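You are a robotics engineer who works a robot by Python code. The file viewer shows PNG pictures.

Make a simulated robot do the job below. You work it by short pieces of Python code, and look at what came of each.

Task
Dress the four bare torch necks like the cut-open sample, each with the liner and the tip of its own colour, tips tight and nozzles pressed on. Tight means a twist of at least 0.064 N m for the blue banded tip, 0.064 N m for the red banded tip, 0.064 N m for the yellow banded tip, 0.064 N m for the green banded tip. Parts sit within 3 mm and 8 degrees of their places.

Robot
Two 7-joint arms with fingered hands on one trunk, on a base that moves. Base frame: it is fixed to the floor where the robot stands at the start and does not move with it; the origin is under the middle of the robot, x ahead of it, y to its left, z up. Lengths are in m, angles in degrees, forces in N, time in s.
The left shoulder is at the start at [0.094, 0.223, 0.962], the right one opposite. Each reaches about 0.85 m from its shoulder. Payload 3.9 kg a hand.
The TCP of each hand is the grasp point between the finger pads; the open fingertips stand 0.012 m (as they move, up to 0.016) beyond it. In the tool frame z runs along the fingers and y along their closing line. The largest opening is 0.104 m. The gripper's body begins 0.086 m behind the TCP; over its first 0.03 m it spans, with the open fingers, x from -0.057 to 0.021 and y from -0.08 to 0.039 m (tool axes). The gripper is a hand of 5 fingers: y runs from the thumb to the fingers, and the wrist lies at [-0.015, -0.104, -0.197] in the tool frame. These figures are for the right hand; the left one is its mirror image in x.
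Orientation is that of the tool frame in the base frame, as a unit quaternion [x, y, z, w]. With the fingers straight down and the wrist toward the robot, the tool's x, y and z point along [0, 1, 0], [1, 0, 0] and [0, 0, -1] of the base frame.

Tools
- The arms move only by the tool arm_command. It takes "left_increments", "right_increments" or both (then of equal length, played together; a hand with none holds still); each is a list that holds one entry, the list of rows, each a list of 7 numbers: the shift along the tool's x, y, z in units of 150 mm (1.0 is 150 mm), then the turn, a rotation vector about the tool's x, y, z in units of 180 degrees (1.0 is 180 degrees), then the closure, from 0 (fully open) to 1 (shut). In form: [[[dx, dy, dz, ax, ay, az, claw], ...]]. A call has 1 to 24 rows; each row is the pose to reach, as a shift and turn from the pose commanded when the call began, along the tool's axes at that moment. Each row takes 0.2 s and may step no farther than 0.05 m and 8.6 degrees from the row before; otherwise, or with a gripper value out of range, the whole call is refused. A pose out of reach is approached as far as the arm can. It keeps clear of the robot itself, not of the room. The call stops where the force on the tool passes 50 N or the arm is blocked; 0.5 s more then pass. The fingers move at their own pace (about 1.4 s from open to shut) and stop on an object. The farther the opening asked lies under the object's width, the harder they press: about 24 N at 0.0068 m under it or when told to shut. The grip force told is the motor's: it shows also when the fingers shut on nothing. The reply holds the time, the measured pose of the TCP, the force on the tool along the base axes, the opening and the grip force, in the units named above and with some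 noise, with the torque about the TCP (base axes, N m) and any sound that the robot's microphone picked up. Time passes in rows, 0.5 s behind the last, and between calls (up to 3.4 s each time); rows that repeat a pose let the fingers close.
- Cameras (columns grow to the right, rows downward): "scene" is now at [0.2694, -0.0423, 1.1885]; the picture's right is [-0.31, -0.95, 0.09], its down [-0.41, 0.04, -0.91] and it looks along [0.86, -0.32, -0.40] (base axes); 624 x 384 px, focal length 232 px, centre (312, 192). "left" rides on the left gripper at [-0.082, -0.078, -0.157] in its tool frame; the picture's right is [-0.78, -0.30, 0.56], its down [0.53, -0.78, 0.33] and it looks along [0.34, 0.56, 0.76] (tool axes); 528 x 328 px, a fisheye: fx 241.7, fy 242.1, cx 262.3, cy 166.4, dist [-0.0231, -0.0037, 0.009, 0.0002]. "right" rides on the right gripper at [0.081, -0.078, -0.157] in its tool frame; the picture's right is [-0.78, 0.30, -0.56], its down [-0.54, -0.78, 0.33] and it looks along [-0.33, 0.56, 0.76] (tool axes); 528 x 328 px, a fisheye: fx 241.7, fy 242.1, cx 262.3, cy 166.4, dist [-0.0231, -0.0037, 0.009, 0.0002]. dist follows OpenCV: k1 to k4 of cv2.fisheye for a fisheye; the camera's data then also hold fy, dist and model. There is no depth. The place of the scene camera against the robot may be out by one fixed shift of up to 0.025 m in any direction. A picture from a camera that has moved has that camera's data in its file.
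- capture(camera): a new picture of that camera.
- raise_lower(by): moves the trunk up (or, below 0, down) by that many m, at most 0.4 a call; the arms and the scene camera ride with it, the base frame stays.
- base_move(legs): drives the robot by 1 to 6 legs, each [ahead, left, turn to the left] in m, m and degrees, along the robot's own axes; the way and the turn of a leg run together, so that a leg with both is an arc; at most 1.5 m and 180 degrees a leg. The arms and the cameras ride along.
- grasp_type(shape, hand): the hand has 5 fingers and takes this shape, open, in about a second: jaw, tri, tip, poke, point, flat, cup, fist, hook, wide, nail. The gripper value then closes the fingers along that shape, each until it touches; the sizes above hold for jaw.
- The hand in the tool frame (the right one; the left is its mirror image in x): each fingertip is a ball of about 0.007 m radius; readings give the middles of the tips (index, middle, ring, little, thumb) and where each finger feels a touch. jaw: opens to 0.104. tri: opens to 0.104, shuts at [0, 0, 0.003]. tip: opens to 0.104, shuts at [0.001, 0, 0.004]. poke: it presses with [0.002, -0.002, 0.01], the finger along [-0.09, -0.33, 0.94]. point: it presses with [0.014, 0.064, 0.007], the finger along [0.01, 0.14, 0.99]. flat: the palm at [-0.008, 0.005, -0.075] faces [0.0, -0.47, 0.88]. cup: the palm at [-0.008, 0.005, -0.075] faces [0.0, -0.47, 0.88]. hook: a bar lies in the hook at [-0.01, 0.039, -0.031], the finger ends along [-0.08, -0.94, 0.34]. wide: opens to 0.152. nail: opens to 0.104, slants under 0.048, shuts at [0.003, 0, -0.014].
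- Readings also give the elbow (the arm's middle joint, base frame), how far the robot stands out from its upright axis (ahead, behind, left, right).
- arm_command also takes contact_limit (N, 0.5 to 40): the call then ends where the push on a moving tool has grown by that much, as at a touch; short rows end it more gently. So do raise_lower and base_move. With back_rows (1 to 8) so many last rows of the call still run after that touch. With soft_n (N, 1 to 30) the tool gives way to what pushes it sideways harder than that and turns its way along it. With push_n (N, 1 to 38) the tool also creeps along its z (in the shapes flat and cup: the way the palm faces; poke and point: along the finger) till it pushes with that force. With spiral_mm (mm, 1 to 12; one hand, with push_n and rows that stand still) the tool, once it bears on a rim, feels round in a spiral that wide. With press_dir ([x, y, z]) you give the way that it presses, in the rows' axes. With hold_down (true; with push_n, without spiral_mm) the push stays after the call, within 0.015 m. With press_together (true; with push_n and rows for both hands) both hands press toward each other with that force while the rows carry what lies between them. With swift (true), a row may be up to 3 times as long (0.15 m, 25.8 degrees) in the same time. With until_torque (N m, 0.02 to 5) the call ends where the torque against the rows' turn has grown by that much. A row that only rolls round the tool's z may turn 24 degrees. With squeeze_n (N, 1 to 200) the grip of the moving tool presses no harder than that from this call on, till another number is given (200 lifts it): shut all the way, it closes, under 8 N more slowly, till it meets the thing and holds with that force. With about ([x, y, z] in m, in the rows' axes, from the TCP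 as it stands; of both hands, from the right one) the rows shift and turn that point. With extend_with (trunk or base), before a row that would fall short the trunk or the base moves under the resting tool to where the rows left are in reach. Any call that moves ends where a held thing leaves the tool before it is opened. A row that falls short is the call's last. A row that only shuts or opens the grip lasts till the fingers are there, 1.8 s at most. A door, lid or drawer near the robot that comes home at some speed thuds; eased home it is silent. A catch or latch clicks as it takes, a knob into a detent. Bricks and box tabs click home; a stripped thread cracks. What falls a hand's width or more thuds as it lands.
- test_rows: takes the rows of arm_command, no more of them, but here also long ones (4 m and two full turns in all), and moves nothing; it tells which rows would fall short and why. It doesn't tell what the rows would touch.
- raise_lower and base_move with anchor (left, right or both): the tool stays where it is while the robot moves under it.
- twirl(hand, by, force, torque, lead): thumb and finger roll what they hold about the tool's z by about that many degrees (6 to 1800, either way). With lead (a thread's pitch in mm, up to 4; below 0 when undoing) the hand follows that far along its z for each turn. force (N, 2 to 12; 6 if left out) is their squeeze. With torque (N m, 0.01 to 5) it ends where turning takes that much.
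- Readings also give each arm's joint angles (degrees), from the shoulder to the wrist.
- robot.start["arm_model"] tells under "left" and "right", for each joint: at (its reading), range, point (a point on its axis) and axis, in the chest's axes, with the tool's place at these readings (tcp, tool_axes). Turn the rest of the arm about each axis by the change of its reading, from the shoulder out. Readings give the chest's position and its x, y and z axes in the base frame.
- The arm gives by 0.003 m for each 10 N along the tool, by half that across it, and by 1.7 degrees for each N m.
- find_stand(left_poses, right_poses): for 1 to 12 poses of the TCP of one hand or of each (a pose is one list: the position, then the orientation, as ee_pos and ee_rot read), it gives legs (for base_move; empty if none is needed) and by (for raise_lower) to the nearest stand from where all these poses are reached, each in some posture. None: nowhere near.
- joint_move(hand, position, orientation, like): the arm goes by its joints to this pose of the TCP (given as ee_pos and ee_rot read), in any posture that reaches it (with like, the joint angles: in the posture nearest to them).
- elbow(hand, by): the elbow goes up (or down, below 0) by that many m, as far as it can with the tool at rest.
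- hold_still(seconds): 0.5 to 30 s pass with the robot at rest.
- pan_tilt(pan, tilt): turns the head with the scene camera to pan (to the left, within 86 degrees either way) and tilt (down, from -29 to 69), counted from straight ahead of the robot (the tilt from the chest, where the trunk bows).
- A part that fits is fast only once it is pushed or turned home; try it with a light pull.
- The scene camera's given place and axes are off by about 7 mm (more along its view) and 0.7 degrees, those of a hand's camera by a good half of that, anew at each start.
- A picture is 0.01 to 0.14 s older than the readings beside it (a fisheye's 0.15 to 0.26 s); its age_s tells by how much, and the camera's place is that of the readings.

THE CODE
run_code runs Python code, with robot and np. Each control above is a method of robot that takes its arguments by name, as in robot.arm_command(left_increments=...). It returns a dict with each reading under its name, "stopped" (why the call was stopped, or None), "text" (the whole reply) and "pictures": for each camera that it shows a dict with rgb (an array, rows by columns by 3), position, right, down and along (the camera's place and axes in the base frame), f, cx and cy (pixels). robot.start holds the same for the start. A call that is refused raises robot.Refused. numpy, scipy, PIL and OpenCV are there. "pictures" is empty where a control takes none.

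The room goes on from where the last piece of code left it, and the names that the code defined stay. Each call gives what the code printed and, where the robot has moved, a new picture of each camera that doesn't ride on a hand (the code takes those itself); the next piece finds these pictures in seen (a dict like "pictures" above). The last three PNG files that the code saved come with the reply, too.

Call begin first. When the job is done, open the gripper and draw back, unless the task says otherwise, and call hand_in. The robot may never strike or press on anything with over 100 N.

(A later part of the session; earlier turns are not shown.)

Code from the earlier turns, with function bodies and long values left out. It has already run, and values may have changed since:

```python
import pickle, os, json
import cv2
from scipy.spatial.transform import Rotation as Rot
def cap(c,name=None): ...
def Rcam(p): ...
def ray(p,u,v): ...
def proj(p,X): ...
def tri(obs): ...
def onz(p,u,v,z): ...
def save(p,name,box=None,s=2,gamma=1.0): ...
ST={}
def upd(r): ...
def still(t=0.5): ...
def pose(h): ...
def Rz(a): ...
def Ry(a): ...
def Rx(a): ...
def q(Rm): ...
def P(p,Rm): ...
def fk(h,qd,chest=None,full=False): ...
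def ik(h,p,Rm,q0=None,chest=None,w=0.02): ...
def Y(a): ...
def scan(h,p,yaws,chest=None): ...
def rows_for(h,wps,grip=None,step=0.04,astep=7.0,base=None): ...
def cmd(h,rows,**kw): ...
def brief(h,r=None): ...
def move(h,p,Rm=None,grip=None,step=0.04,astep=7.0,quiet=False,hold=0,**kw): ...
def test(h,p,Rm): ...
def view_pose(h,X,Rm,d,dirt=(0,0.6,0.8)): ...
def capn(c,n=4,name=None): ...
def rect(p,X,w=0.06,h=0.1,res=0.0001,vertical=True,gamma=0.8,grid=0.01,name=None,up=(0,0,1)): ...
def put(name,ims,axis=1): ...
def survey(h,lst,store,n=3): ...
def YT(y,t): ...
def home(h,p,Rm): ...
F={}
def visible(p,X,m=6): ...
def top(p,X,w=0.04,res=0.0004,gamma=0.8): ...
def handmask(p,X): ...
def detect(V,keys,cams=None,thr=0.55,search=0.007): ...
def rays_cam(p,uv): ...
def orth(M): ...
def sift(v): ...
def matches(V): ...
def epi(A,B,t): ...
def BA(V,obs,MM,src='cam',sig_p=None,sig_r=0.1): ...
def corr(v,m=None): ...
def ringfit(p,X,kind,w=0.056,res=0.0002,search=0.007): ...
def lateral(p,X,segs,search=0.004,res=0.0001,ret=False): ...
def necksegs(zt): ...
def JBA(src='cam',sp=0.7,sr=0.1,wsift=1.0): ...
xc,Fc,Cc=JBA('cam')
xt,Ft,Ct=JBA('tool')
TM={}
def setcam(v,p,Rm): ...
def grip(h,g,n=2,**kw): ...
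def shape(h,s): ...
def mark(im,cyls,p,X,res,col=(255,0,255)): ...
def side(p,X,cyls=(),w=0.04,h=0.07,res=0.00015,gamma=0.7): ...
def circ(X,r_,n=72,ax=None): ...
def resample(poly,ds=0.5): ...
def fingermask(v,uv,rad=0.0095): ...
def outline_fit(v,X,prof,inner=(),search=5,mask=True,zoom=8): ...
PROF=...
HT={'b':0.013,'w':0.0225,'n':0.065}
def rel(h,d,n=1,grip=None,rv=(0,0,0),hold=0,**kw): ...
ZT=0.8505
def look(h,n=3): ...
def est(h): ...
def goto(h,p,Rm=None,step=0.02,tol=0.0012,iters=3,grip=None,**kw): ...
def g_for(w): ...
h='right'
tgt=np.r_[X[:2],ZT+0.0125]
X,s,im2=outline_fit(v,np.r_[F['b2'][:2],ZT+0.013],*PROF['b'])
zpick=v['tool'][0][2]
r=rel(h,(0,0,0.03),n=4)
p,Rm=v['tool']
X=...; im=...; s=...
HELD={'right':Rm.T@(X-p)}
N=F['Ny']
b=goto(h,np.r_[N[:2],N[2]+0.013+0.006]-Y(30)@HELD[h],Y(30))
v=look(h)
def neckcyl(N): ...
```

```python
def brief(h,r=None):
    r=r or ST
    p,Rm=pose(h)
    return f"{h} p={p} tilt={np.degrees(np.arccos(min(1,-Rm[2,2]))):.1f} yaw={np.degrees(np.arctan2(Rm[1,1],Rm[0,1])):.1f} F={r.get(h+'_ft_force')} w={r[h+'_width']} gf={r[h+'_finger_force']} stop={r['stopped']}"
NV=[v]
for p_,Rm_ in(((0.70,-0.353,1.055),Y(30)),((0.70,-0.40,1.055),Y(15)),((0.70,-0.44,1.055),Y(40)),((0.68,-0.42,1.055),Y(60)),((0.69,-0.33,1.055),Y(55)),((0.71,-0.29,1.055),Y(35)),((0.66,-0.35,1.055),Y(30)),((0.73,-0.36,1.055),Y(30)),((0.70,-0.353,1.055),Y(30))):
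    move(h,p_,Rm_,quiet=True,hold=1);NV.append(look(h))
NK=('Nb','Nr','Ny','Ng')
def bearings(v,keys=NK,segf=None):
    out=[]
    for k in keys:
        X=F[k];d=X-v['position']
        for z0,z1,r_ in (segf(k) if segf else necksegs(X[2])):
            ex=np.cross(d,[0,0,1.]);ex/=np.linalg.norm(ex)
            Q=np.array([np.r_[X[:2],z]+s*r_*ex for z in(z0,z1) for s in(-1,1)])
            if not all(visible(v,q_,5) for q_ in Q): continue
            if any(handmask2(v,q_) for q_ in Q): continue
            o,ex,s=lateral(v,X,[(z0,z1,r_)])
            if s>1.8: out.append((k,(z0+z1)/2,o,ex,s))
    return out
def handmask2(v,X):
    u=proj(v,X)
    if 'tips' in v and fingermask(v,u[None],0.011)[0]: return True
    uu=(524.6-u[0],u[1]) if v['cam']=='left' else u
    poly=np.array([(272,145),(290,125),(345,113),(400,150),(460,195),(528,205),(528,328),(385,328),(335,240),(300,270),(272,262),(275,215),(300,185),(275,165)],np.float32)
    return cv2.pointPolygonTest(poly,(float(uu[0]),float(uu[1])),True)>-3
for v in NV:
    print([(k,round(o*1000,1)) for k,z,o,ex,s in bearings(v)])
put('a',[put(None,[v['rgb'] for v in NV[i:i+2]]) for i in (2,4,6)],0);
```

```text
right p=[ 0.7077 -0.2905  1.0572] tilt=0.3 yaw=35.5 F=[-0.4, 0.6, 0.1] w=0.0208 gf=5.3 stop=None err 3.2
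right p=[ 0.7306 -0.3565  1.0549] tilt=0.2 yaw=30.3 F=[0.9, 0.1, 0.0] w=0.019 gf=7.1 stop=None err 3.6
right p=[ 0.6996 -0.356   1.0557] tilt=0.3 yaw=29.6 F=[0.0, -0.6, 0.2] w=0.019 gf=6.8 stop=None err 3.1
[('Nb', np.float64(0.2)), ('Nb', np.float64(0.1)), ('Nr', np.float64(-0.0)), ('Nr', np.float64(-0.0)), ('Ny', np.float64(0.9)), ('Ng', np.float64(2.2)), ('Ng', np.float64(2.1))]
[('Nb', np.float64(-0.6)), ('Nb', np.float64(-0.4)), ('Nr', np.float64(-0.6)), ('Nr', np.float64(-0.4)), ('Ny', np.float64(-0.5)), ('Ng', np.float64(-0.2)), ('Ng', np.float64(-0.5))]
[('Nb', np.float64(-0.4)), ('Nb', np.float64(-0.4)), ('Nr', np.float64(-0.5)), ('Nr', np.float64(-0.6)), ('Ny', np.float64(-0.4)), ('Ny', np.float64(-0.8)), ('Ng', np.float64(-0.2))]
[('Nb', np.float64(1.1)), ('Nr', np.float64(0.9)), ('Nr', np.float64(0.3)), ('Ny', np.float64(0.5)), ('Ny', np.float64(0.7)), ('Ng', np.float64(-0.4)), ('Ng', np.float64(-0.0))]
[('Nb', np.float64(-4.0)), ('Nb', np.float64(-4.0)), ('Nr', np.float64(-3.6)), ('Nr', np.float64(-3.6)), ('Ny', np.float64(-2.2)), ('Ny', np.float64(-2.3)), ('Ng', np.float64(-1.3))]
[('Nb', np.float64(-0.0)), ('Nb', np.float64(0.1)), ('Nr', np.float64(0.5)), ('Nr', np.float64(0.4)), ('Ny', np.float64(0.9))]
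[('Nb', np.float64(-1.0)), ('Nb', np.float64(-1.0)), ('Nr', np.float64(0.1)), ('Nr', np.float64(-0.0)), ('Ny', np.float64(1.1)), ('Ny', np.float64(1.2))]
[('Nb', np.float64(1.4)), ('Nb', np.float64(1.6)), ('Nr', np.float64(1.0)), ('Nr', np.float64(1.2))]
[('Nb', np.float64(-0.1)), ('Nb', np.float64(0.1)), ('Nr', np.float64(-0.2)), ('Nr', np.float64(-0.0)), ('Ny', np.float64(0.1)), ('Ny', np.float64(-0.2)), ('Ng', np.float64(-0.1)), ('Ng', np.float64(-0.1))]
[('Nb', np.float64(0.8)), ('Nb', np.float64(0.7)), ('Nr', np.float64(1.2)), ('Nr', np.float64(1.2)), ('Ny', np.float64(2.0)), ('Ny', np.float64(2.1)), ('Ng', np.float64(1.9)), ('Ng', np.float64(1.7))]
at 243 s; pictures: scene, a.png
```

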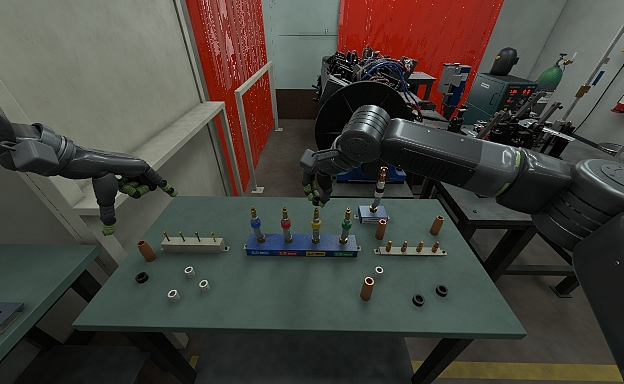

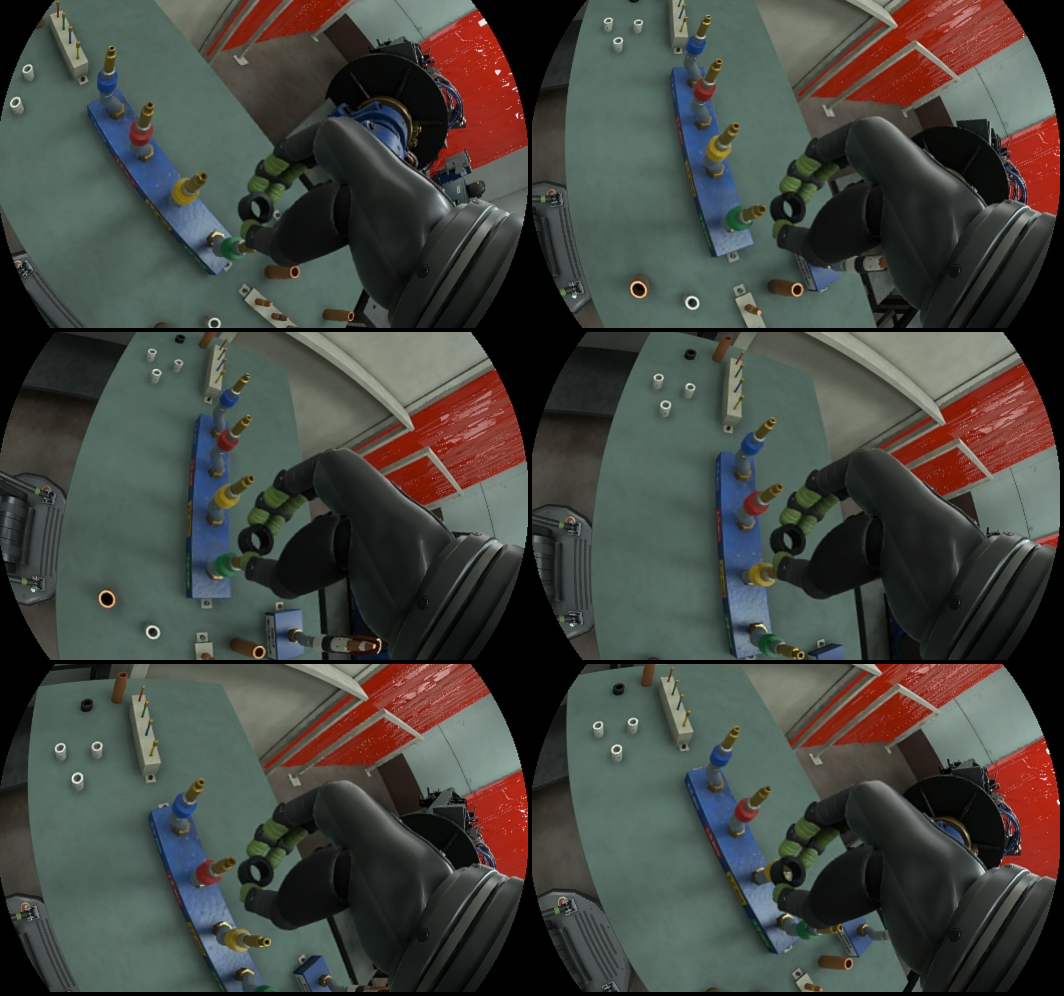

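```python
r=still(1.5);print(brief(h),ST['right_fingertips'],ST.get('right_touch'))
v=look(h);NV.append(v);print([(k,float(round(o*1000,1))) for k,z,o,ex,s in bearings(v)])
def crop(v,c=(255,212),hw=40,s=4,gamma=0.7):
    M=np.array([[s,0,-(c[0]-hw)*s],[0,s,-(c[1]-hw)*s]],np.float32)
    im=cv2.warpAffine(v['rgb'],M,(int(2*hw*s),int(2*hw*s)),flags=cv2.INTER_CUBIC);return (255*(im/255.)**gamma).astype(np.uint8)
put('a',[put(None,[crop(NV[i]) for i in (0,1,3,5)]),put(None,[crop(NV[i]) for i in (7,8,9,10)])],0);
```

```text
right p=[ 0.6998 -0.356   1.0554] tilt=0.3 yaw=29.6 F=[-0.2, 0.2, -0.3] w=0.019 gf=7.1 stop=None [[0.0088, 0.017, 0.0042], [-0.0091, 0.0165, 0.004], [-0.0248, -0.0054, -0.0647], [-0.0371, -0.004, -0.0701], [-0.0004, -0.0172, 0.003]] [[0.0066, 0.0128, 0.0036], [-0.0068, 0.012, 0.0037], None, None, [0.001, -0.0112, 0.0031]]
[('Nb', 0.2), ('Nb', 0.2), ('Nr', 0.4), ('Nr', 0.5), ('Ny', 1.0), ('Ny', 0.7), ('Ng', 1.2), ('Ng', 1.0)]
at 244 s; pictures: scene, a.png
```

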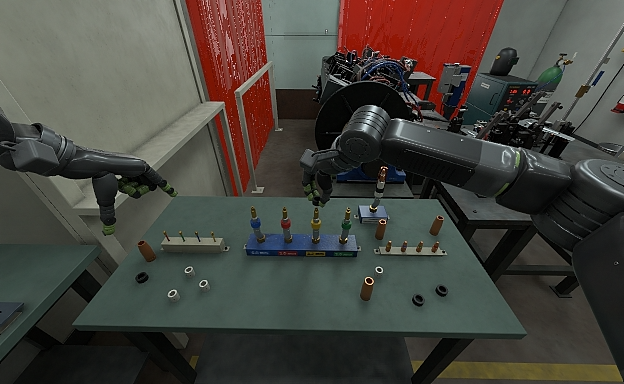

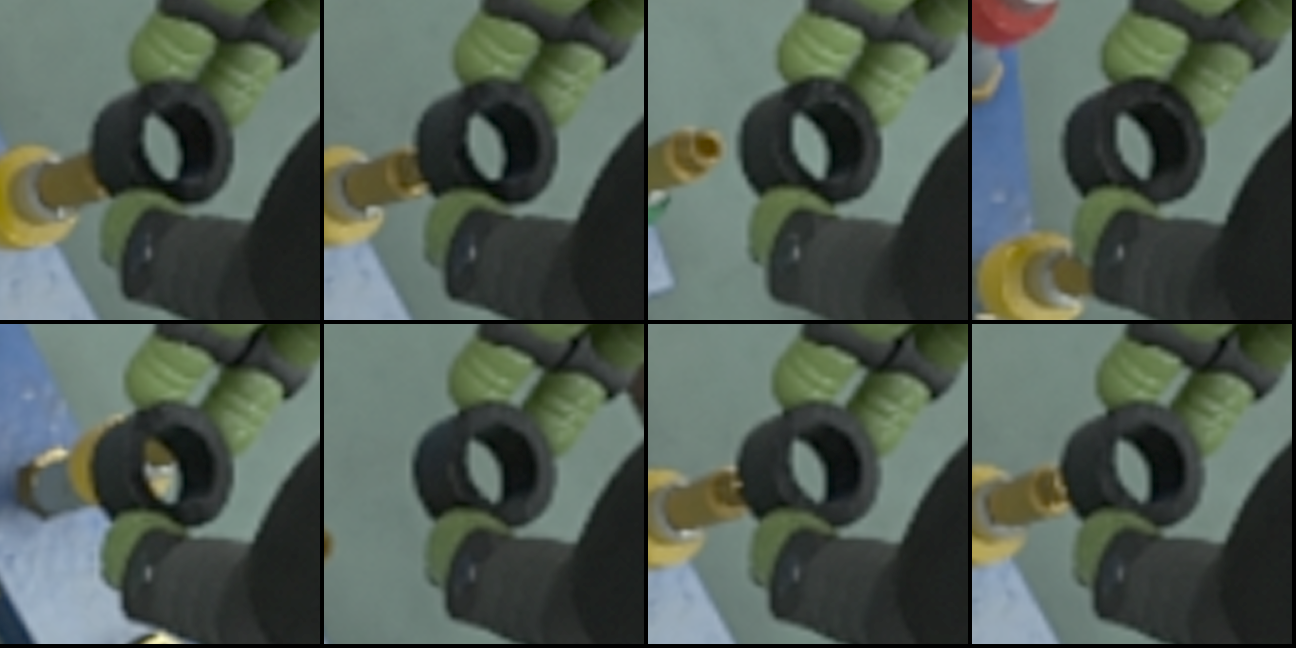

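```python
def see(h,t=0.8,n=3):
    still(t);return look(h,n)
def neckshift(v,keys=NK,segf=None,target=None,verbose=True):
    B=bearings(v,keys,segf);w=np.ones(len(B))
    if not B: print('no bearings');return np.zeros(3)
    A=np.array([b[3][:2] for b in B]);y=np.array([b[2] for b in B])*1000
    sg=np.array([0.15+1.2*np.linalg.norm(F[b[0]][:2]-v['position'][:2])-(0.08 if b[0]==target else 0) for b in B])
    for it in range(5):
        Aw=A*(w/sg)[:,None];s=np.linalg.solve(Aw.T@Aw+np.eye(2)/0.8**2,Aw.T@(y*w/sg));r_=y-A@s;w=1/np.sqrt(1+(r_/0.5)**2)
    if verbose: print(' shift',s.round(2),'res',[(b[0],float(round(x,1))) for b,x in zip(B,r_)])
    return np.r_[s/1000,0]
def misalign(h,k,v=None,**kw):
    v=v or see(h);p,Rm=v['tool'];N=F[k]+neckshift(v,target=k,**kw)
    e=N-(p+Rm@HELD[h]);print(' part at',p+Rm@HELD[h],'lateral error mm',(e[:2]*1000).round(2));return e,v
p,Rm=v['tool'];X,s,im=outline_fit(v,p+Rm@HELD[h],*PROF['b']);print(Rm.T@(X-p))
e,v=misalign(h,'Ny',v)
rel(h,np.r_[e[:2],e[2]+0.013+0.003],n=3,hold=1)
e,v=misalign(h,'Ny')
rel(h,np.r_[e[:2],0],hold=1)
r=rel(h,(0,0,e[2]-0.036+0.013+0.003),n=8,contact_limit=3);print(brief(h))
e,v=misalign(h,'Ny');put('a',[im,crop(v,hw=50)]);
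```

```text
[-0.0001  0.0007 -0.0001]
 shift [-0.56 -0.77] res [('Nb', 0.1), ('Nb', 0.1), ('Nr', -0.1), ('Nr', 0.0), ('Ny', 0.1), ('Ny', -0.2), ('Ng', 0.3), ('Ng', 0.1)]
 part at [ 0.7006 -0.3562  1.0557] lateral error mm [0.31 2.52]
 shift [-0.04 -0.96] res [('Nb', 0.1), ('Nb', 0.2), ('Nr', -0.1), ('Nr', -0.1), ('Ny', 0.1), ('Ng', 0.1), ('Ng', -0.1)]
 part at [ 0.701  -0.3547  1.0415] lateral error mm [0.47 0.84]
right p=[ 0.699  -0.354   1.0035] tilt=0.3 yaw=29.6 F=[0.4, 0.0, 1.2] w=0.0188 gf=4.8 stop=None
 shift [-0.08 -0.35] res [('Nb', 0.0), ('Nb', 0.1), ('Nr', -0.1), ('Nr', 0.0), ('Ng', 0.2), ('Ng', -0.1)]
 part at [ 0.7008 -0.3539  1.0047] lateral error mm [0.67 0.65]
at 249 s; pictures: scene, a.png
```

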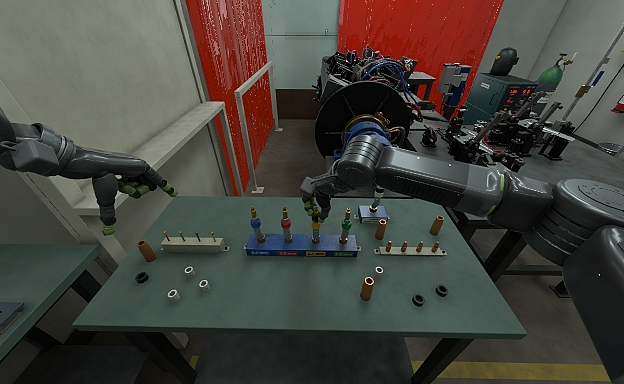

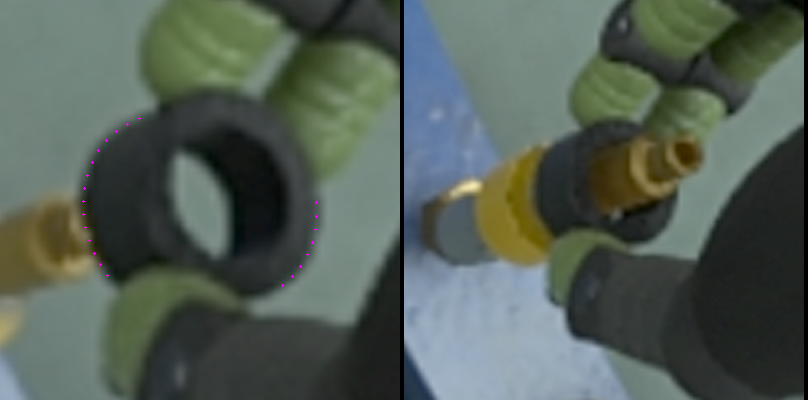

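```python
rel(h,np.r_[e[:2],0],hold=1);e,v=misalign(h,'Ny')
r=rel(h,(0,0,-0.019),n=10,contact_limit=3);print(brief(h))
e,v=misalign(h,'Ny');print(brief(h),ST['right_mean force']);put('a',[crop(v,hw=50),side(v,F['Ny']+[0,0,-0.03],neckcyl(F['Ny']),h=0.1,res=0.00018)]);
```

```text
shift [ 0.09 -0.15] res [('Nb', 0.1), ('Nb', 0.1), ('Nr', -0.1), ('Nr', -0.1), ('Ng', 0.3), ('Ng', -0.1)]
 part at [ 0.7019 -0.3529  1.0065] lateral error mm [-0.35 -0.16]
right p=[ 0.7009 -0.3535  0.9924] tilt=0.3 yaw=29.6 F=[0.3, -0.4, 1.8] w=0.019 gf=6.8 stop=stopped in row 9 (right hand): the force on the tool changed by as much as was asked; the commanded pose now lies on the row's line, as far along as the tool got
 shift [-0.59 -0.41] res [('Nb', 0.0), ('Nb', 0.0), ('Nr', -0.0), ('Nr', -0.0), ('Ng', -0.0), ('Ng', 0.2)]
 part at [ 0.701  -0.3536  0.9933] lateral error mm [-0.1   0.29]
right p=[ 0.7008 -0.3535  0.9923] tilt=0.3 yaw=29.6 F=[0.7, -0.6, 1.2] w=0.0197 gf=6.5 stop=None [1.08, -0.44, 1.12]
at 254 s; pictures: scene, a.png
```

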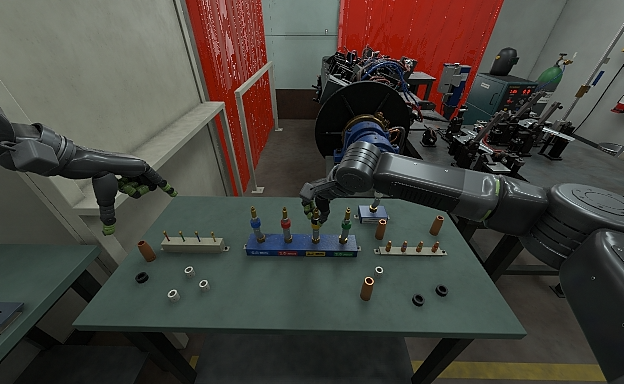

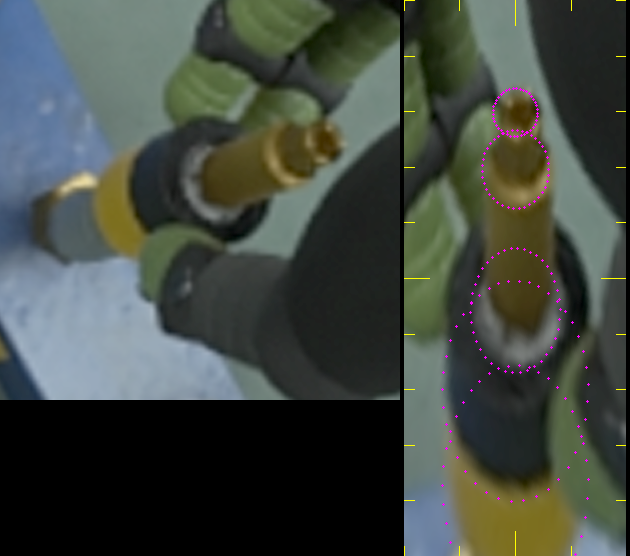

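```python
r=rel(h,(0,0,-0.004),n=4,contact_limit=4);print(brief(h));print(see(h)['tool'][0],ST['right_mean force'])
grip(h,0.62,2);print(brief(h))
rel(h,(0,0,0.06),n=4)
r=move(h,(0.70,-0.44,1.06),Y(30),quiet=True)
v=see(h);s=neckshift(v)
put('a',[side(v,F[k]+s+[0,0,-0.03],[],h=0.1,res=0.00012) for k in('Nr','Ny')]);
```

```text
right p=[ 0.7008 -0.3525  0.9922] tilt=0.3 yaw=29.6 F=[1.0, -0.7, 0.9] w=0.0205 gf=7.5 stop=stopped in row 4 (right hand): the force on the tool changed by as much as was asked; the commanded pose now lies on the row's line, as far along as the tool got
[ 0.7001 -0.353   0.9929] [0.36, -0.16, 1.46]
right p=[ 0.7008 -0.3524  0.9917] tilt=0.3 yaw=29.6 F=[-0.3, -0.3, 0.1] w=0.0396 gf=0.0 stop=None
 shift [-0.62  0.25] res [('Nb', 0.2), ('Nb', 0.1), ('Nr', -0.1), ('Nr', -0.7), ('Ng', 0.0), ('Ng', 0.0)]
at 262 s; pictures: scene, a.png
```

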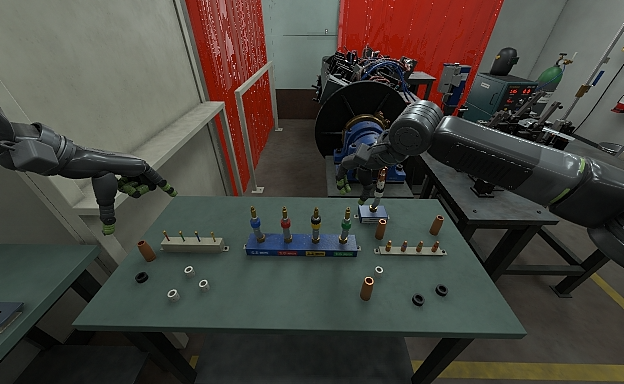

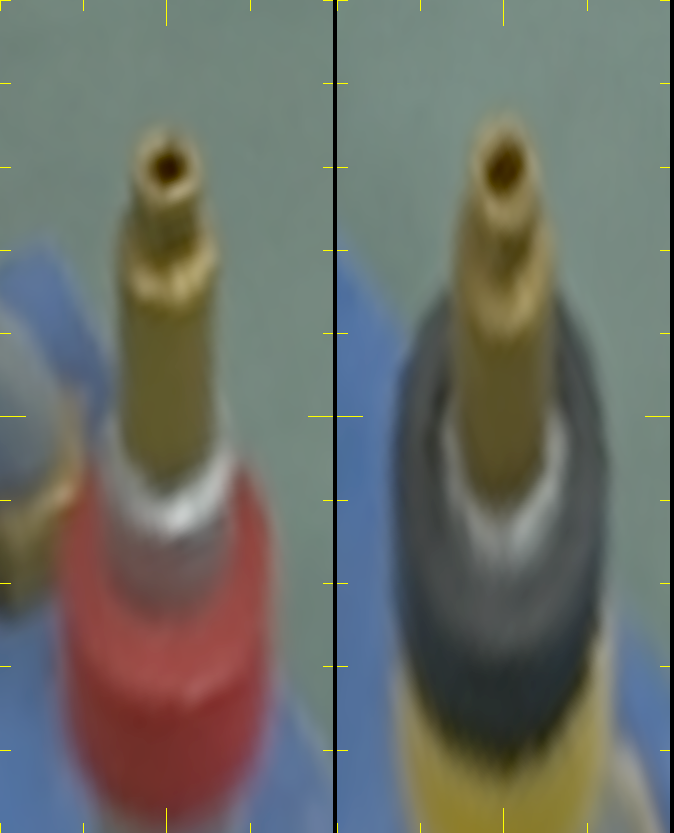

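```python
def transit(h,p,Rm,zs=1.09):
    """up, across, down"""
    p=np.array(p,float);p0,R0=pose(h);wps=[]
    z=max(zs,min(p0[2],1.15),p[2])
    if p0[2]<z-0.003: wps.append((np.r_[p0[:2],z],R0))
    wps.append((np.r_[p[:2],z],Rm))
    rows=rows_for(h,wps,None,0.04,7.0)
    if len(rows)<=24:
        r=cmd(h,rows)
        if r['stopped']: raise RuntimeError(r['stopped'])
    else:
        for a,b in wps:
            r=move(h,a,b,quiet=True)
            if r['stopped']: raise RuntimeError(r['stopped'])
    if z>p[2]+0.003:
        r=move(h,p,Rm,step=0.03,quiet=True)
        if r['stopped']: raise RuntimeError(r['stopped'])
    if np.linalg.norm(pose(h)[0]-p)>0.008: raise RuntimeError('fell short '+brief(h)+str(ST[h+'_joint angles']))
def level(v,Rm):
    return Rot.from_matrix(Rm@v['tool'][1].T).as_rotvec(degrees=True)
def approach(h,k,yaw,zg,gopen=0.5,zs=1.09,off=(0,0)):
    """bring the open fingers round a standing part; zg: TCP height for the grasp"""
    c=k[0];top_=ZT+HT[c];Rm=Y(yaw);X=np.r_[F[k][:2],top_];o=Rm@np.r_[off,0]
    transit(h,X+[0,0,0.03],Rm,zs);ims=[]
    v=see(h);X,s,im=outline_fit(v,X,*PROF[c],search=7);ims.append(im);print(k,X,round(s,2))
    if np.linalg.norm(X[:2]-F[k][:2])>0.008: put('a',ims);raise RuntimeError('part not where expected')
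    F[k]=X
    r=rel(h,np.r_[X[:2],max(zg+0.006,top_+0.008)]-o-v['tool'][0],n=3,rv=level(v,Rm),grip=gopen,hold=1)
    for it in range(4):
        v=see(h);X,s,im=outline_fit(v,X,*PROF[c],search=3);d=np.r_[X[:2],zg]-o-v['tool'][0];print('  left',(d*1000).round(1))
        if np.linalg.norm(d[:2])<0.0009 and abs(d[2])<0.0009: break
        if it==3: break
        r=rel(h,d,n=max(1,int(abs(d[2])/0.004)+1),contact_limit=4)
        if r['stopped']: print(r['stopped']);break
    ims.append(im);return ims
def close_lift(h,k,sq=7,lift=0.03,ims=None):
    c=k[0];top_=ZT+HT[c]
    zs=[look(h,1)['tool'][0][2]]
    grip(h,0.68,1);r=grip(h,1.0,3,squeeze_n=sq);v=see(h,0.5);zs.append(v['tool'][0][2]);print(brief(h),ST.get(h+'_touch'))
    rel(h,(0,0,lift),n=4);v=see(h);p,Rm=v['tool']
    X,s,im=outline_fit(v,p+[0,0,top_-np.mean(zs)],*PROF[c]);HELD[h]=Rm.T@(X-p);print('held',(HELD[h]*1000).round(1),brief(h))
    put('a',(ims or [])+[im]);return v
grip(h,0.35)
ims=approach(h,'b3',20,ZT+0.0125)
v=close_lift(h,'b3',ims=ims)
```

```text
right p=[ 0.5354 -0.5837  0.8959] tilt=0.2 yaw=20.0 F=[0.3, 0.4, 0.1] w=0.0664 gf=0.1 stop=None err 3.0
b3 [ 0.5337 -0.5863  0.8635] 1.49
  left [-1.2 -1.  -9.1]
  left [-0.6 -0.3  0. ]
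right p=[ 0.536  -0.5864  0.8624] tilt=0.5 yaw=20.1 F=[-0.3, -0.4, -0.7] w=0.0208 gf=7.2 stop=None [[0.0064, 0.0116, 0.004], [-0.0055, 0.0116, 0.0039], None, None, [-0.0007, -0.0121, 0.0035]]
held [-0.5  0.1 -0.6] right p=[ 0.5355 -0.5883  0.8941] tilt=0.5 yaw=20.1 F=[-0.5, 0.1, -0.1] w=0.0209 gf=7.3 stop=None
at 278 s; pictures: scene, a.png
```

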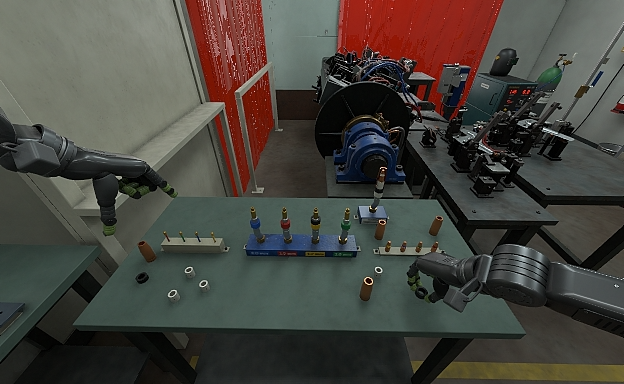

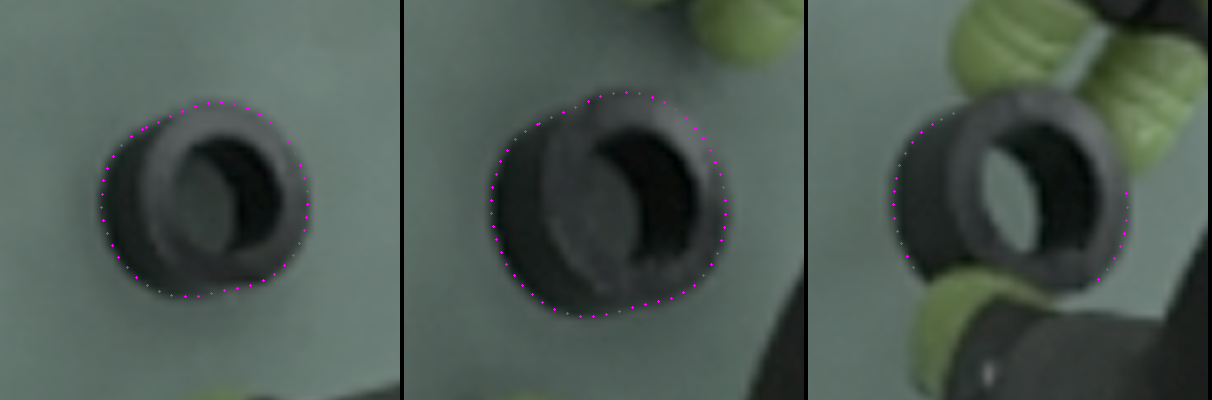

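```python
def align(h,k,z,Rm,tol=0.0005,iters=4,**kw):
    """hold the part's reference point at height z over neck k, centred"""
    for it in range(iters):
        e,v=misalign(h,k,**kw);zz=F[k][2]-e[2];dz=z-zz
        if np.linalg.norm(e[:2])<tol and abs(dz)<0.0015: break
        if it==iters-1: break
        rv=level(v,Rm);rv=rv if np.linalg.norm(rv)>0.5 else np.zeros(3)
        r=rel(h,np.r_[e[:2],dz if abs(dz)>0.001 else 0],n=int(abs(dz)/0.005)+1,rv=rv,contact_limit=3)
        if r['stopped']: print('touch',r['stopped'][:40]);e,v=misalign(h,k,**kw);break
    return e,v
def place_ring(h,k,yaw):
    N=F[k];Rm=Y(yaw)
    transit(h,np.r_[N[:2],N[2]+0.013+0.012]-Rm@HELD[h],Rm)
    e,v=align(h,k,N[2]+0.013+0.004,Rm,tol=0.0012)
    r=rel(h,np.r_[e[:2],e[2]-0.034+0.013+0.003],n=8,contact_limit=3)
    if r['stopped']: print('early stop',brief(h));put('a',[crop(see(h),hw=50)]);return False
    e,v=align(h,k,N[2]-0.034+0.013+0.003,Rm);im0=crop(v,hw=50)
    r=rel(h,(0,0,-0.019),n=10,contact_limit=3.5)
    e,v=misalign(h,k);print(brief(h)[:110],ST[h+'_mean force']);put('a',[im0,crop(v,hw=50)])
    return N[2]-e[2]<0.9945
def release(h,g=0.62,up=0.06):
    grip(h,g,2);r=rel(h,(0,0,up),n=max(3,int(up/0.015)));return r
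ok=place_ring(h,'Ng',30);print(ok)
if ok: release(h)
```

```text
shift [0.46 0.07] res [('Nb', 0.3), ('Nb', 0.4), ('Nr', 0.0), ('Nr', -0.4), ('Ng', -0.0)]
 part at [ 0.6918 -0.4314  1.0506] lateral error mm [ 1.07 -1.35]
 shift [-0.08  0.09] res [('Nb', 0.3), ('Nb', 0.4), ('Nr', 0.1), ('Nr', -0.6), ('Ny', -0.3), ('Ng', 0.1)]
 part at [ 0.6928 -0.4347  1.0432] lateral error mm [-0.44  1.94]
 shift [ 0.22 -0.59] res [('Nb', 0.5), ('Nb', 0.4), ('Nr', 0.2), ('Nr', -0.3), ('Ny', -0.8), ('Ng', 0.1)]
 part at [ 0.6924 -0.4334  1.0438] lateral error mm [ 0.25 -0.03]
 shift [-0.21  0.44] res [('Nb', 0.1), ('Nr', 0.2), ('Nr', -0.4), ('Ny', 0.3), ('Ny', -0.6)]
 part at [ 0.6923 -0.4339  1.0066] lateral error mm [-0.09  1.58]
 shift [ 0.76 -0.12] res [('Nb', 0.4), ('Nr', 0.4), ('Nr', -0.1), ('Ny', -0.1)]
 part at [ 0.6928 -0.4334  1.0057] lateral error mm [0.45 0.5 ]
 shift [ 0.27 -0.09] res [('Nb', 0.0), ('Nr', 0.0), ('Nr', 0.0), ('Ny', 0.2), ('Ny', -0.3)]
 part at [ 0.6922 -0.4322  1.0078] lateral error mm [ 0.48 -0.71]
 shift [-0.1   0.27] res [('Nb', 0.1), ('Nr', 0.2), ('Nr', -0.6), ('Ny', 0.4), ('Ny', -0.5)]
 part at [ 0.6934 -0.4329  1.0079] lateral error mm [-1.09  0.34]
 shift [ 0.27 -0.22] res [('Nb', 0.2), ('Nr', 0.2), ('Nr', -0.2), ('Ny', 0.4), ('Ny', -0.3)]
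 part at [ 0.6937 -0.4332  0.9927] lateral error mm [-1.    0.15]
right p=[ 0.6934 -0.4329  0.9913] tilt=0.4 yaw=29.9 F=[-2.1, -1.3, 0.6] w=0.0192 gf=6.7 stop=None [-2.78, -0.37, 0.79]
True
at 300 s; pictures: scene, a.png
```

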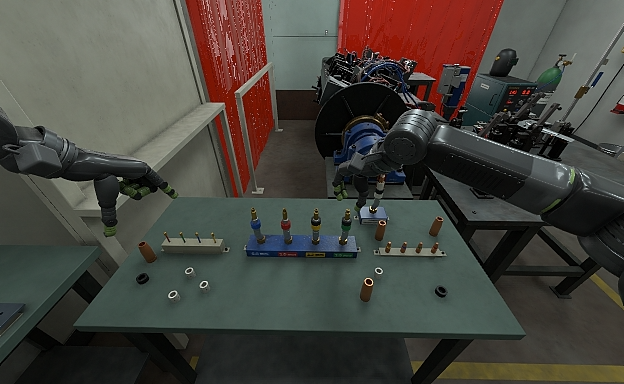

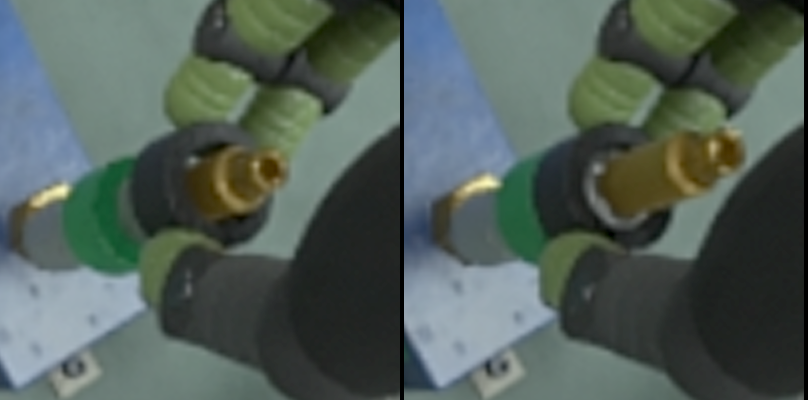

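```python
grip(h,0.35)
F['b4'][:2]=(0.553,-0.658)
ims=approach(h,'b4',20,ZT+0.0125)
v=close_lift(h,'b4',ims=ims);os.replace('a.png','b.png')
if 0.017<ST[h+'_width']<0.026 and np.linalg.norm(HELD[h])<0.003:
    ok=place_ring(h,'Nr',30);print(ok)
    if ok: release(h)
```

```text
b4 [ 0.5527 -0.6573  0.8635] 1.51
  left [ -0.   -1.  -10.9]
stopped in row 3 (right hand): the force on the tool changed by as much as was asked; the commanded pose now lies on the row's line, as far along as the tool got
right p=[ 0.5524 -0.6585  0.8621] tilt=0.2 yaw=20.0 F=[0.5, 1.7, 0.8] w=0.0188 gf=7.1 stop=None [[0.007, 0.0131, 0.0058], [-0.0058, 0.0114, 0.0031], None, None, [0.0002, -0.0132, 0.003]]
held [ 0.4 -1.3 -1.1] right p=[ 0.5527 -0.6585  0.8928] tilt=0.2 yaw=20.0 F=[-0.3, -0.4, -1.1] w=0.0181 gf=7.6 stop=None
 shift [-1.14 -0.84] res [('Nb', -0.1), ('Nb', 0.1), ('Nr', -0.0), ('Ny', 0.2), ('Ny', 0.1)]
 part at [ 0.7096 -0.2739  1.0508] lateral error mm [-0.33 -0.21]
 shift [-0.34 -0.53] res [('Nb', -0.0), ('Nb', 0.1), ('Nr', 0.0), ('Ny', -0.0), ('Ny', 0.1)]
 part at [ 0.7106 -0.2744  1.0425] lateral error mm [-0.56  0.66]
 shift [-0.15 -0.17] res [('Nb', 0.0), ('Nb', 0.0), ('Ny', 0.2), ('Ny', -0.1)]
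 part at [ 0.7096 -0.272   1.0063] lateral error mm [ 0.65 -1.35]
 shift [-0.87 -0.83] res [('Nb', 0.0), ('Nb', 0.0), ('Ny', 0.1), ('Ny', 0.1)]
 part at [ 0.7098 -0.2748  1.0079] lateral error mm [-0.24  0.75]
 shift [-0.85 -0.77] res [('Nb', 0.1), ('Nb', -0.0), ('Ny', 0.2), ('Ny', 0.1)]
 part at [ 0.7098 -0.2747  1.0079] lateral error mm [-0.23  0.7 ]
 shift [ 0.41 -0.64] res [('Nb', 0.1), ('Nb', 0.1), ('Ny', 0.1), ('Ny', -0.1)]
 part at [ 0.7113 -0.2734  1.0079] lateral error mm [-0.44 -0.45]
 shift [-0.97 -0.71] res [('Nb', -0.1), ('Nb', 0.0), ('Ny', 0.1), ('Ny', 0.1)]
 part at [ 0.709  -0.2734  0.9932] lateral error mm [ 0.47 -0.52]
right p=[ 0.7118 -0.2732  0.9916] tilt=0.3 yaw=30.0 F=[0.8, -0.5, 1.5] w=0.0176 gf=7.0 stop=None [0.46, -0.37, 1.78]
True
at 336 s; pictures: scene, b.png, a.png
```

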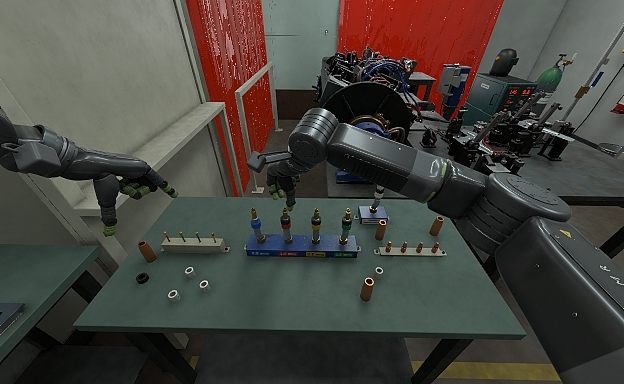

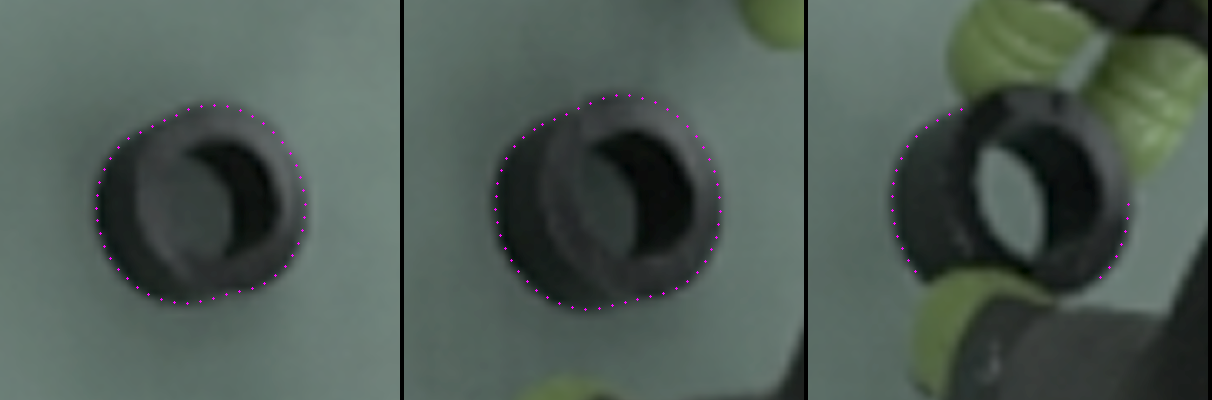

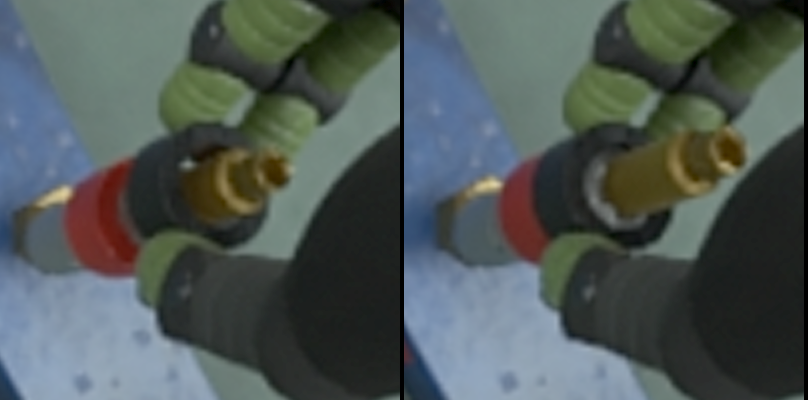

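```python
transit('right',(0.60,-0.58,1.12),Y(25))
h='left';shape(h,'tri');grip(h,0.45)
for y in(20,40,55,-60):
    x,e,a_,m=ik(h,np.array((0.661,0.11,0.863)),Y(y));print(y,x.round(),round(e,1),round(m),Y(y).T@(F['n1']-np.array((0.661,0.11,0.863))))
print(test(h,(0.661,0.11,0.95),Y(45)))
v=see('right');save(v,'a')
```

```text
20 [ 37.  74. -54. 107.  38. -60.  69.] 0.0 37 [-0.0134  0.0691 -0.0489]
40 [ 48.  70. -64. 107.  34. -76.  89.] 0.0 37 [-0.0362  0.0603 -0.0489]
55 [ 54.  66. -71. 104.  36. -86. 103.] 0.0 29 [-0.0506  0.0489 -0.0489]
-60 [ 28.  64. -27.  78.  99. -67. -61.] 0.0 48 [ 0.0657  0.0252 -0.0489]
every row is in reach
left fingertips at the last pose, as now bent (base frame): [[0.693, 0.129, 0.948], [0.68, 0.141, 0.948], [0.639, 0.123, 1.007], [0.63, 0.13, 1.014], [0.636, 0.085, 0.949]]
at 342 s; pictures: scene, a.png
```

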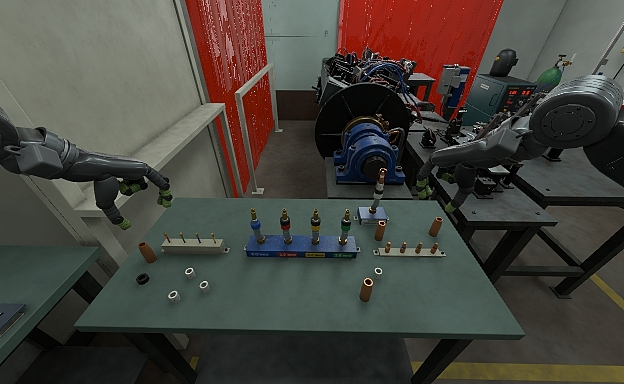

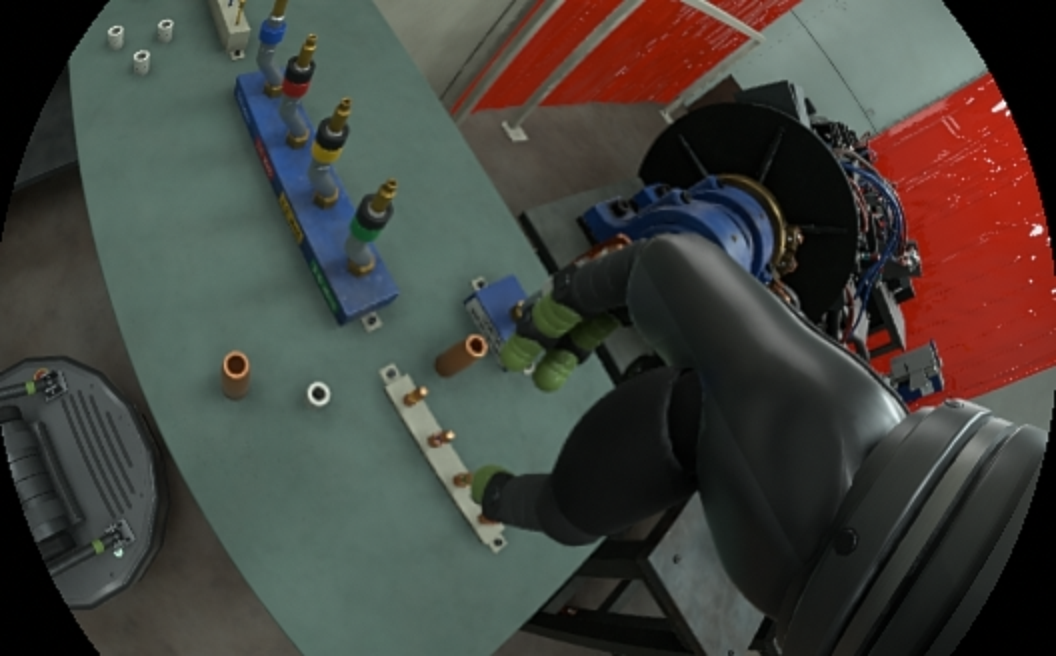

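```python
F['b1'][:2]=(0.661,0.110)
transit(h,(0.661,0.11,0.96),Y(48),zs=1.05);print(ST['left_joint angles'],ST['left_elbow'])
v=see(h);X,s,im=outline_fit(v,np.r_[F['n1'][:2],ZT+0.065],*PROF['n'],search=7);print(X,s);F['n1']=X
ims=approach(h,'b1',48,ZT+0.013,gopen=0.56,zs=0.9)
put('a',[im]+ims);save(see(h),'b')
```

```text
[59.4, 71.7, -61.2, 111.3, 43.6, -91.8, 89.3] [0.3407, 0.237, 1.1536]
[0.7272 0.1203 0.9155] 1.1282862
b1 [0.6587 0.111  0.8635] 1.4
  left [-0.6  0.8 -9.6]
  left [ 0.2 -0.6  0.6]
at 355 s; pictures: scene, a.png, b.png
```

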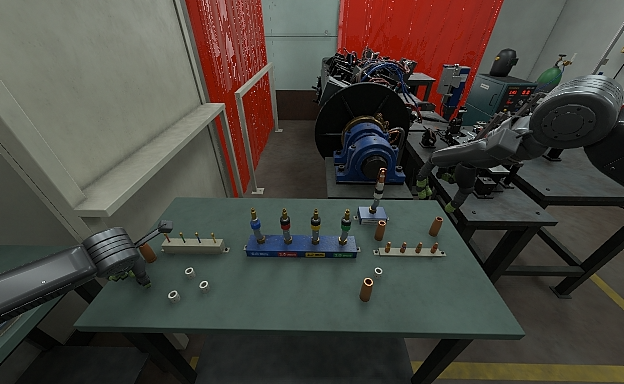

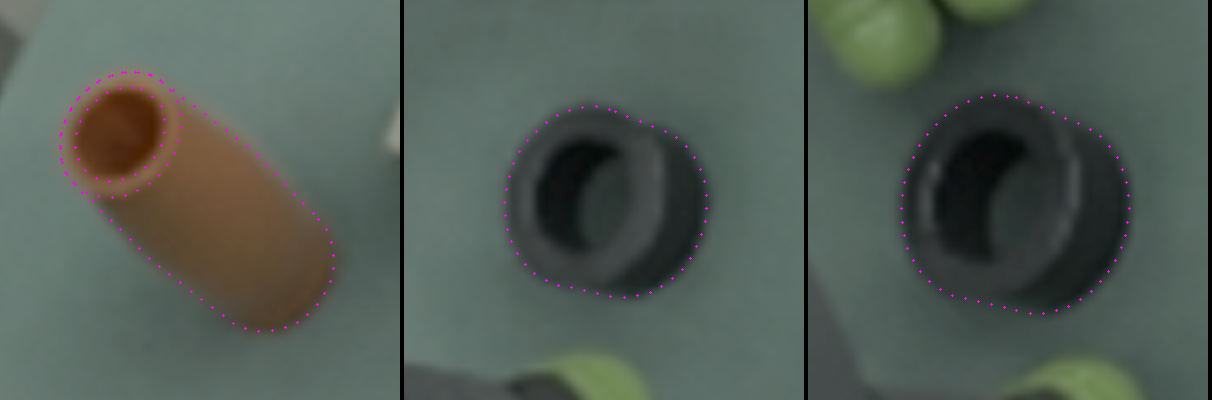

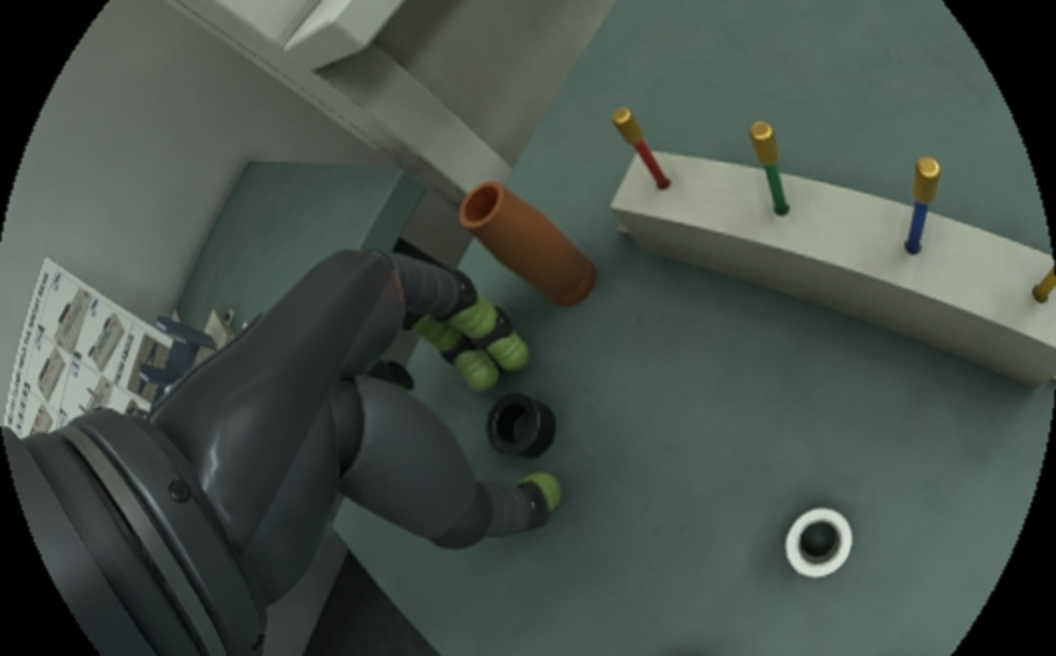

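```python
vlin=look(h,6)
v=close_lift(h,'b1');os.replace('a.png','b.png')
if 0.017<ST[h+'_width']<0.026 and np.linalg.norm(HELD[h])<0.003:
    ok=place_ring(h,'Nb',-30);print(ok)
    if ok: release(h)
```

```text
left p=[0.6595 0.1111 0.8628] tilt=0.4 yaw=47.8 F=[0.3, -0.9, 0.7] w=0.019 gf=7.2 stop=None [[-0.0066, 0.0108, 0.004], [0.0055, 0.0114, 0.0042], None, None, [-0.0015, -0.0116, 0.0029]]
held [-0.2  1.  -0.5] left p=[0.6596 0.1142 0.8917] tilt=0.3 yaw=47.8 F=[-0.1, 0.3, -1.0] w=0.019 gf=6.9 stop=None
 shift [0.9  0.11] res [('Nb', -0.2), ('Nb', 0.7), ('Nr', -0.2), ('Nr', -0.0), ('Ny', 0.1), ('Ny', -0.1), ('Ng', 0.1)]
 part at [ 0.7212 -0.1929  1.049 ] lateral error mm [-1.08 -0.7 ]
 shift [0.79 0.06] res [('Nb', 0.1), ('Nr', -0.0), ('Nr', -0.6), ('Ny', -0.0), ('Ny', 0.1), ('Ng', 0.1)]
 part at [ 0.7186 -0.1937  1.0433] lateral error mm [1.39 0.12]
 shift [ 0.76 -1.01] res [('Nb', 0.2), ('Nr', -0.6), ('Ny', -0.2), ('Ny', 0.3), ('Ng', 0.2)]
 part at [ 0.7199 -0.1947  1.044 ] lateral error mm [ 0.03 -0.02]
 shift [ 0.29 -0.04] res [('Nb', 0.2), ('Nr', -0.2), ('Nr', -0.4), ('Ny', 0.0), ('Ny', 0.3), ('Ng', 0.3)]
 part at [ 0.7194 -0.1941  1.0415] lateral error mm [0.14 0.39]
 shift [0.56 0.54] res [('Nr', 0.0), ('Nr', -0.1), ('Ny', -0.0), ('Ny', 0.1), ('Ng', -0.2)]
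 part at [ 0.7201 -0.1933  1.0089] lateral error mm [-0.35  0.17]
 shift [ 0.24 -0.12] res [('Nr', 0.1), ('Nr', -0.0), ('Ny', -0.1), ('Ny', 0.0), ('Ng', -0.0)]
 part at [ 0.7199 -0.1947  1.0059] lateral error mm [-0.43  0.91]
 shift [0.64 0.53] res [('Nr', 0.0), ('Nr', -0.1), ('Ny', -0.1), ('Ny', -0.1), ('Ng', -0.0)]
 part at [ 0.7202 -0.1925  1.0093] lateral error mm [-0.34 -0.61]
 shift [-0.1   0.31] res [('Nr', 0.0), ('Nr', -0.2), ('Ny', -0.1), ('Ny', 0.3), ('Ng', -0.1)]
 part at [ 0.7187 -0.1939  1.0074] lateral error mm [0.37 0.48]
 shift [0.6  0.68] res [('Nr', 0.1), ('Nr', -0.1), ('Ny', -0.0), ('Ny', -0.0), ('Ng', -0.1)]
 part at [ 0.7189 -0.1928  0.9924] lateral error mm [ 0.88 -0.24]
left p=[ 0.7181 -0.1931  0.9908] tilt=0.2 yaw=-30.0 F=[1.3, -1.0, 1.3] w=0.0179 gf=7.9 stop=None [1.07, -0.38, 1.62]
True
at 384 s; pictures: scene, b.png, a.png
```

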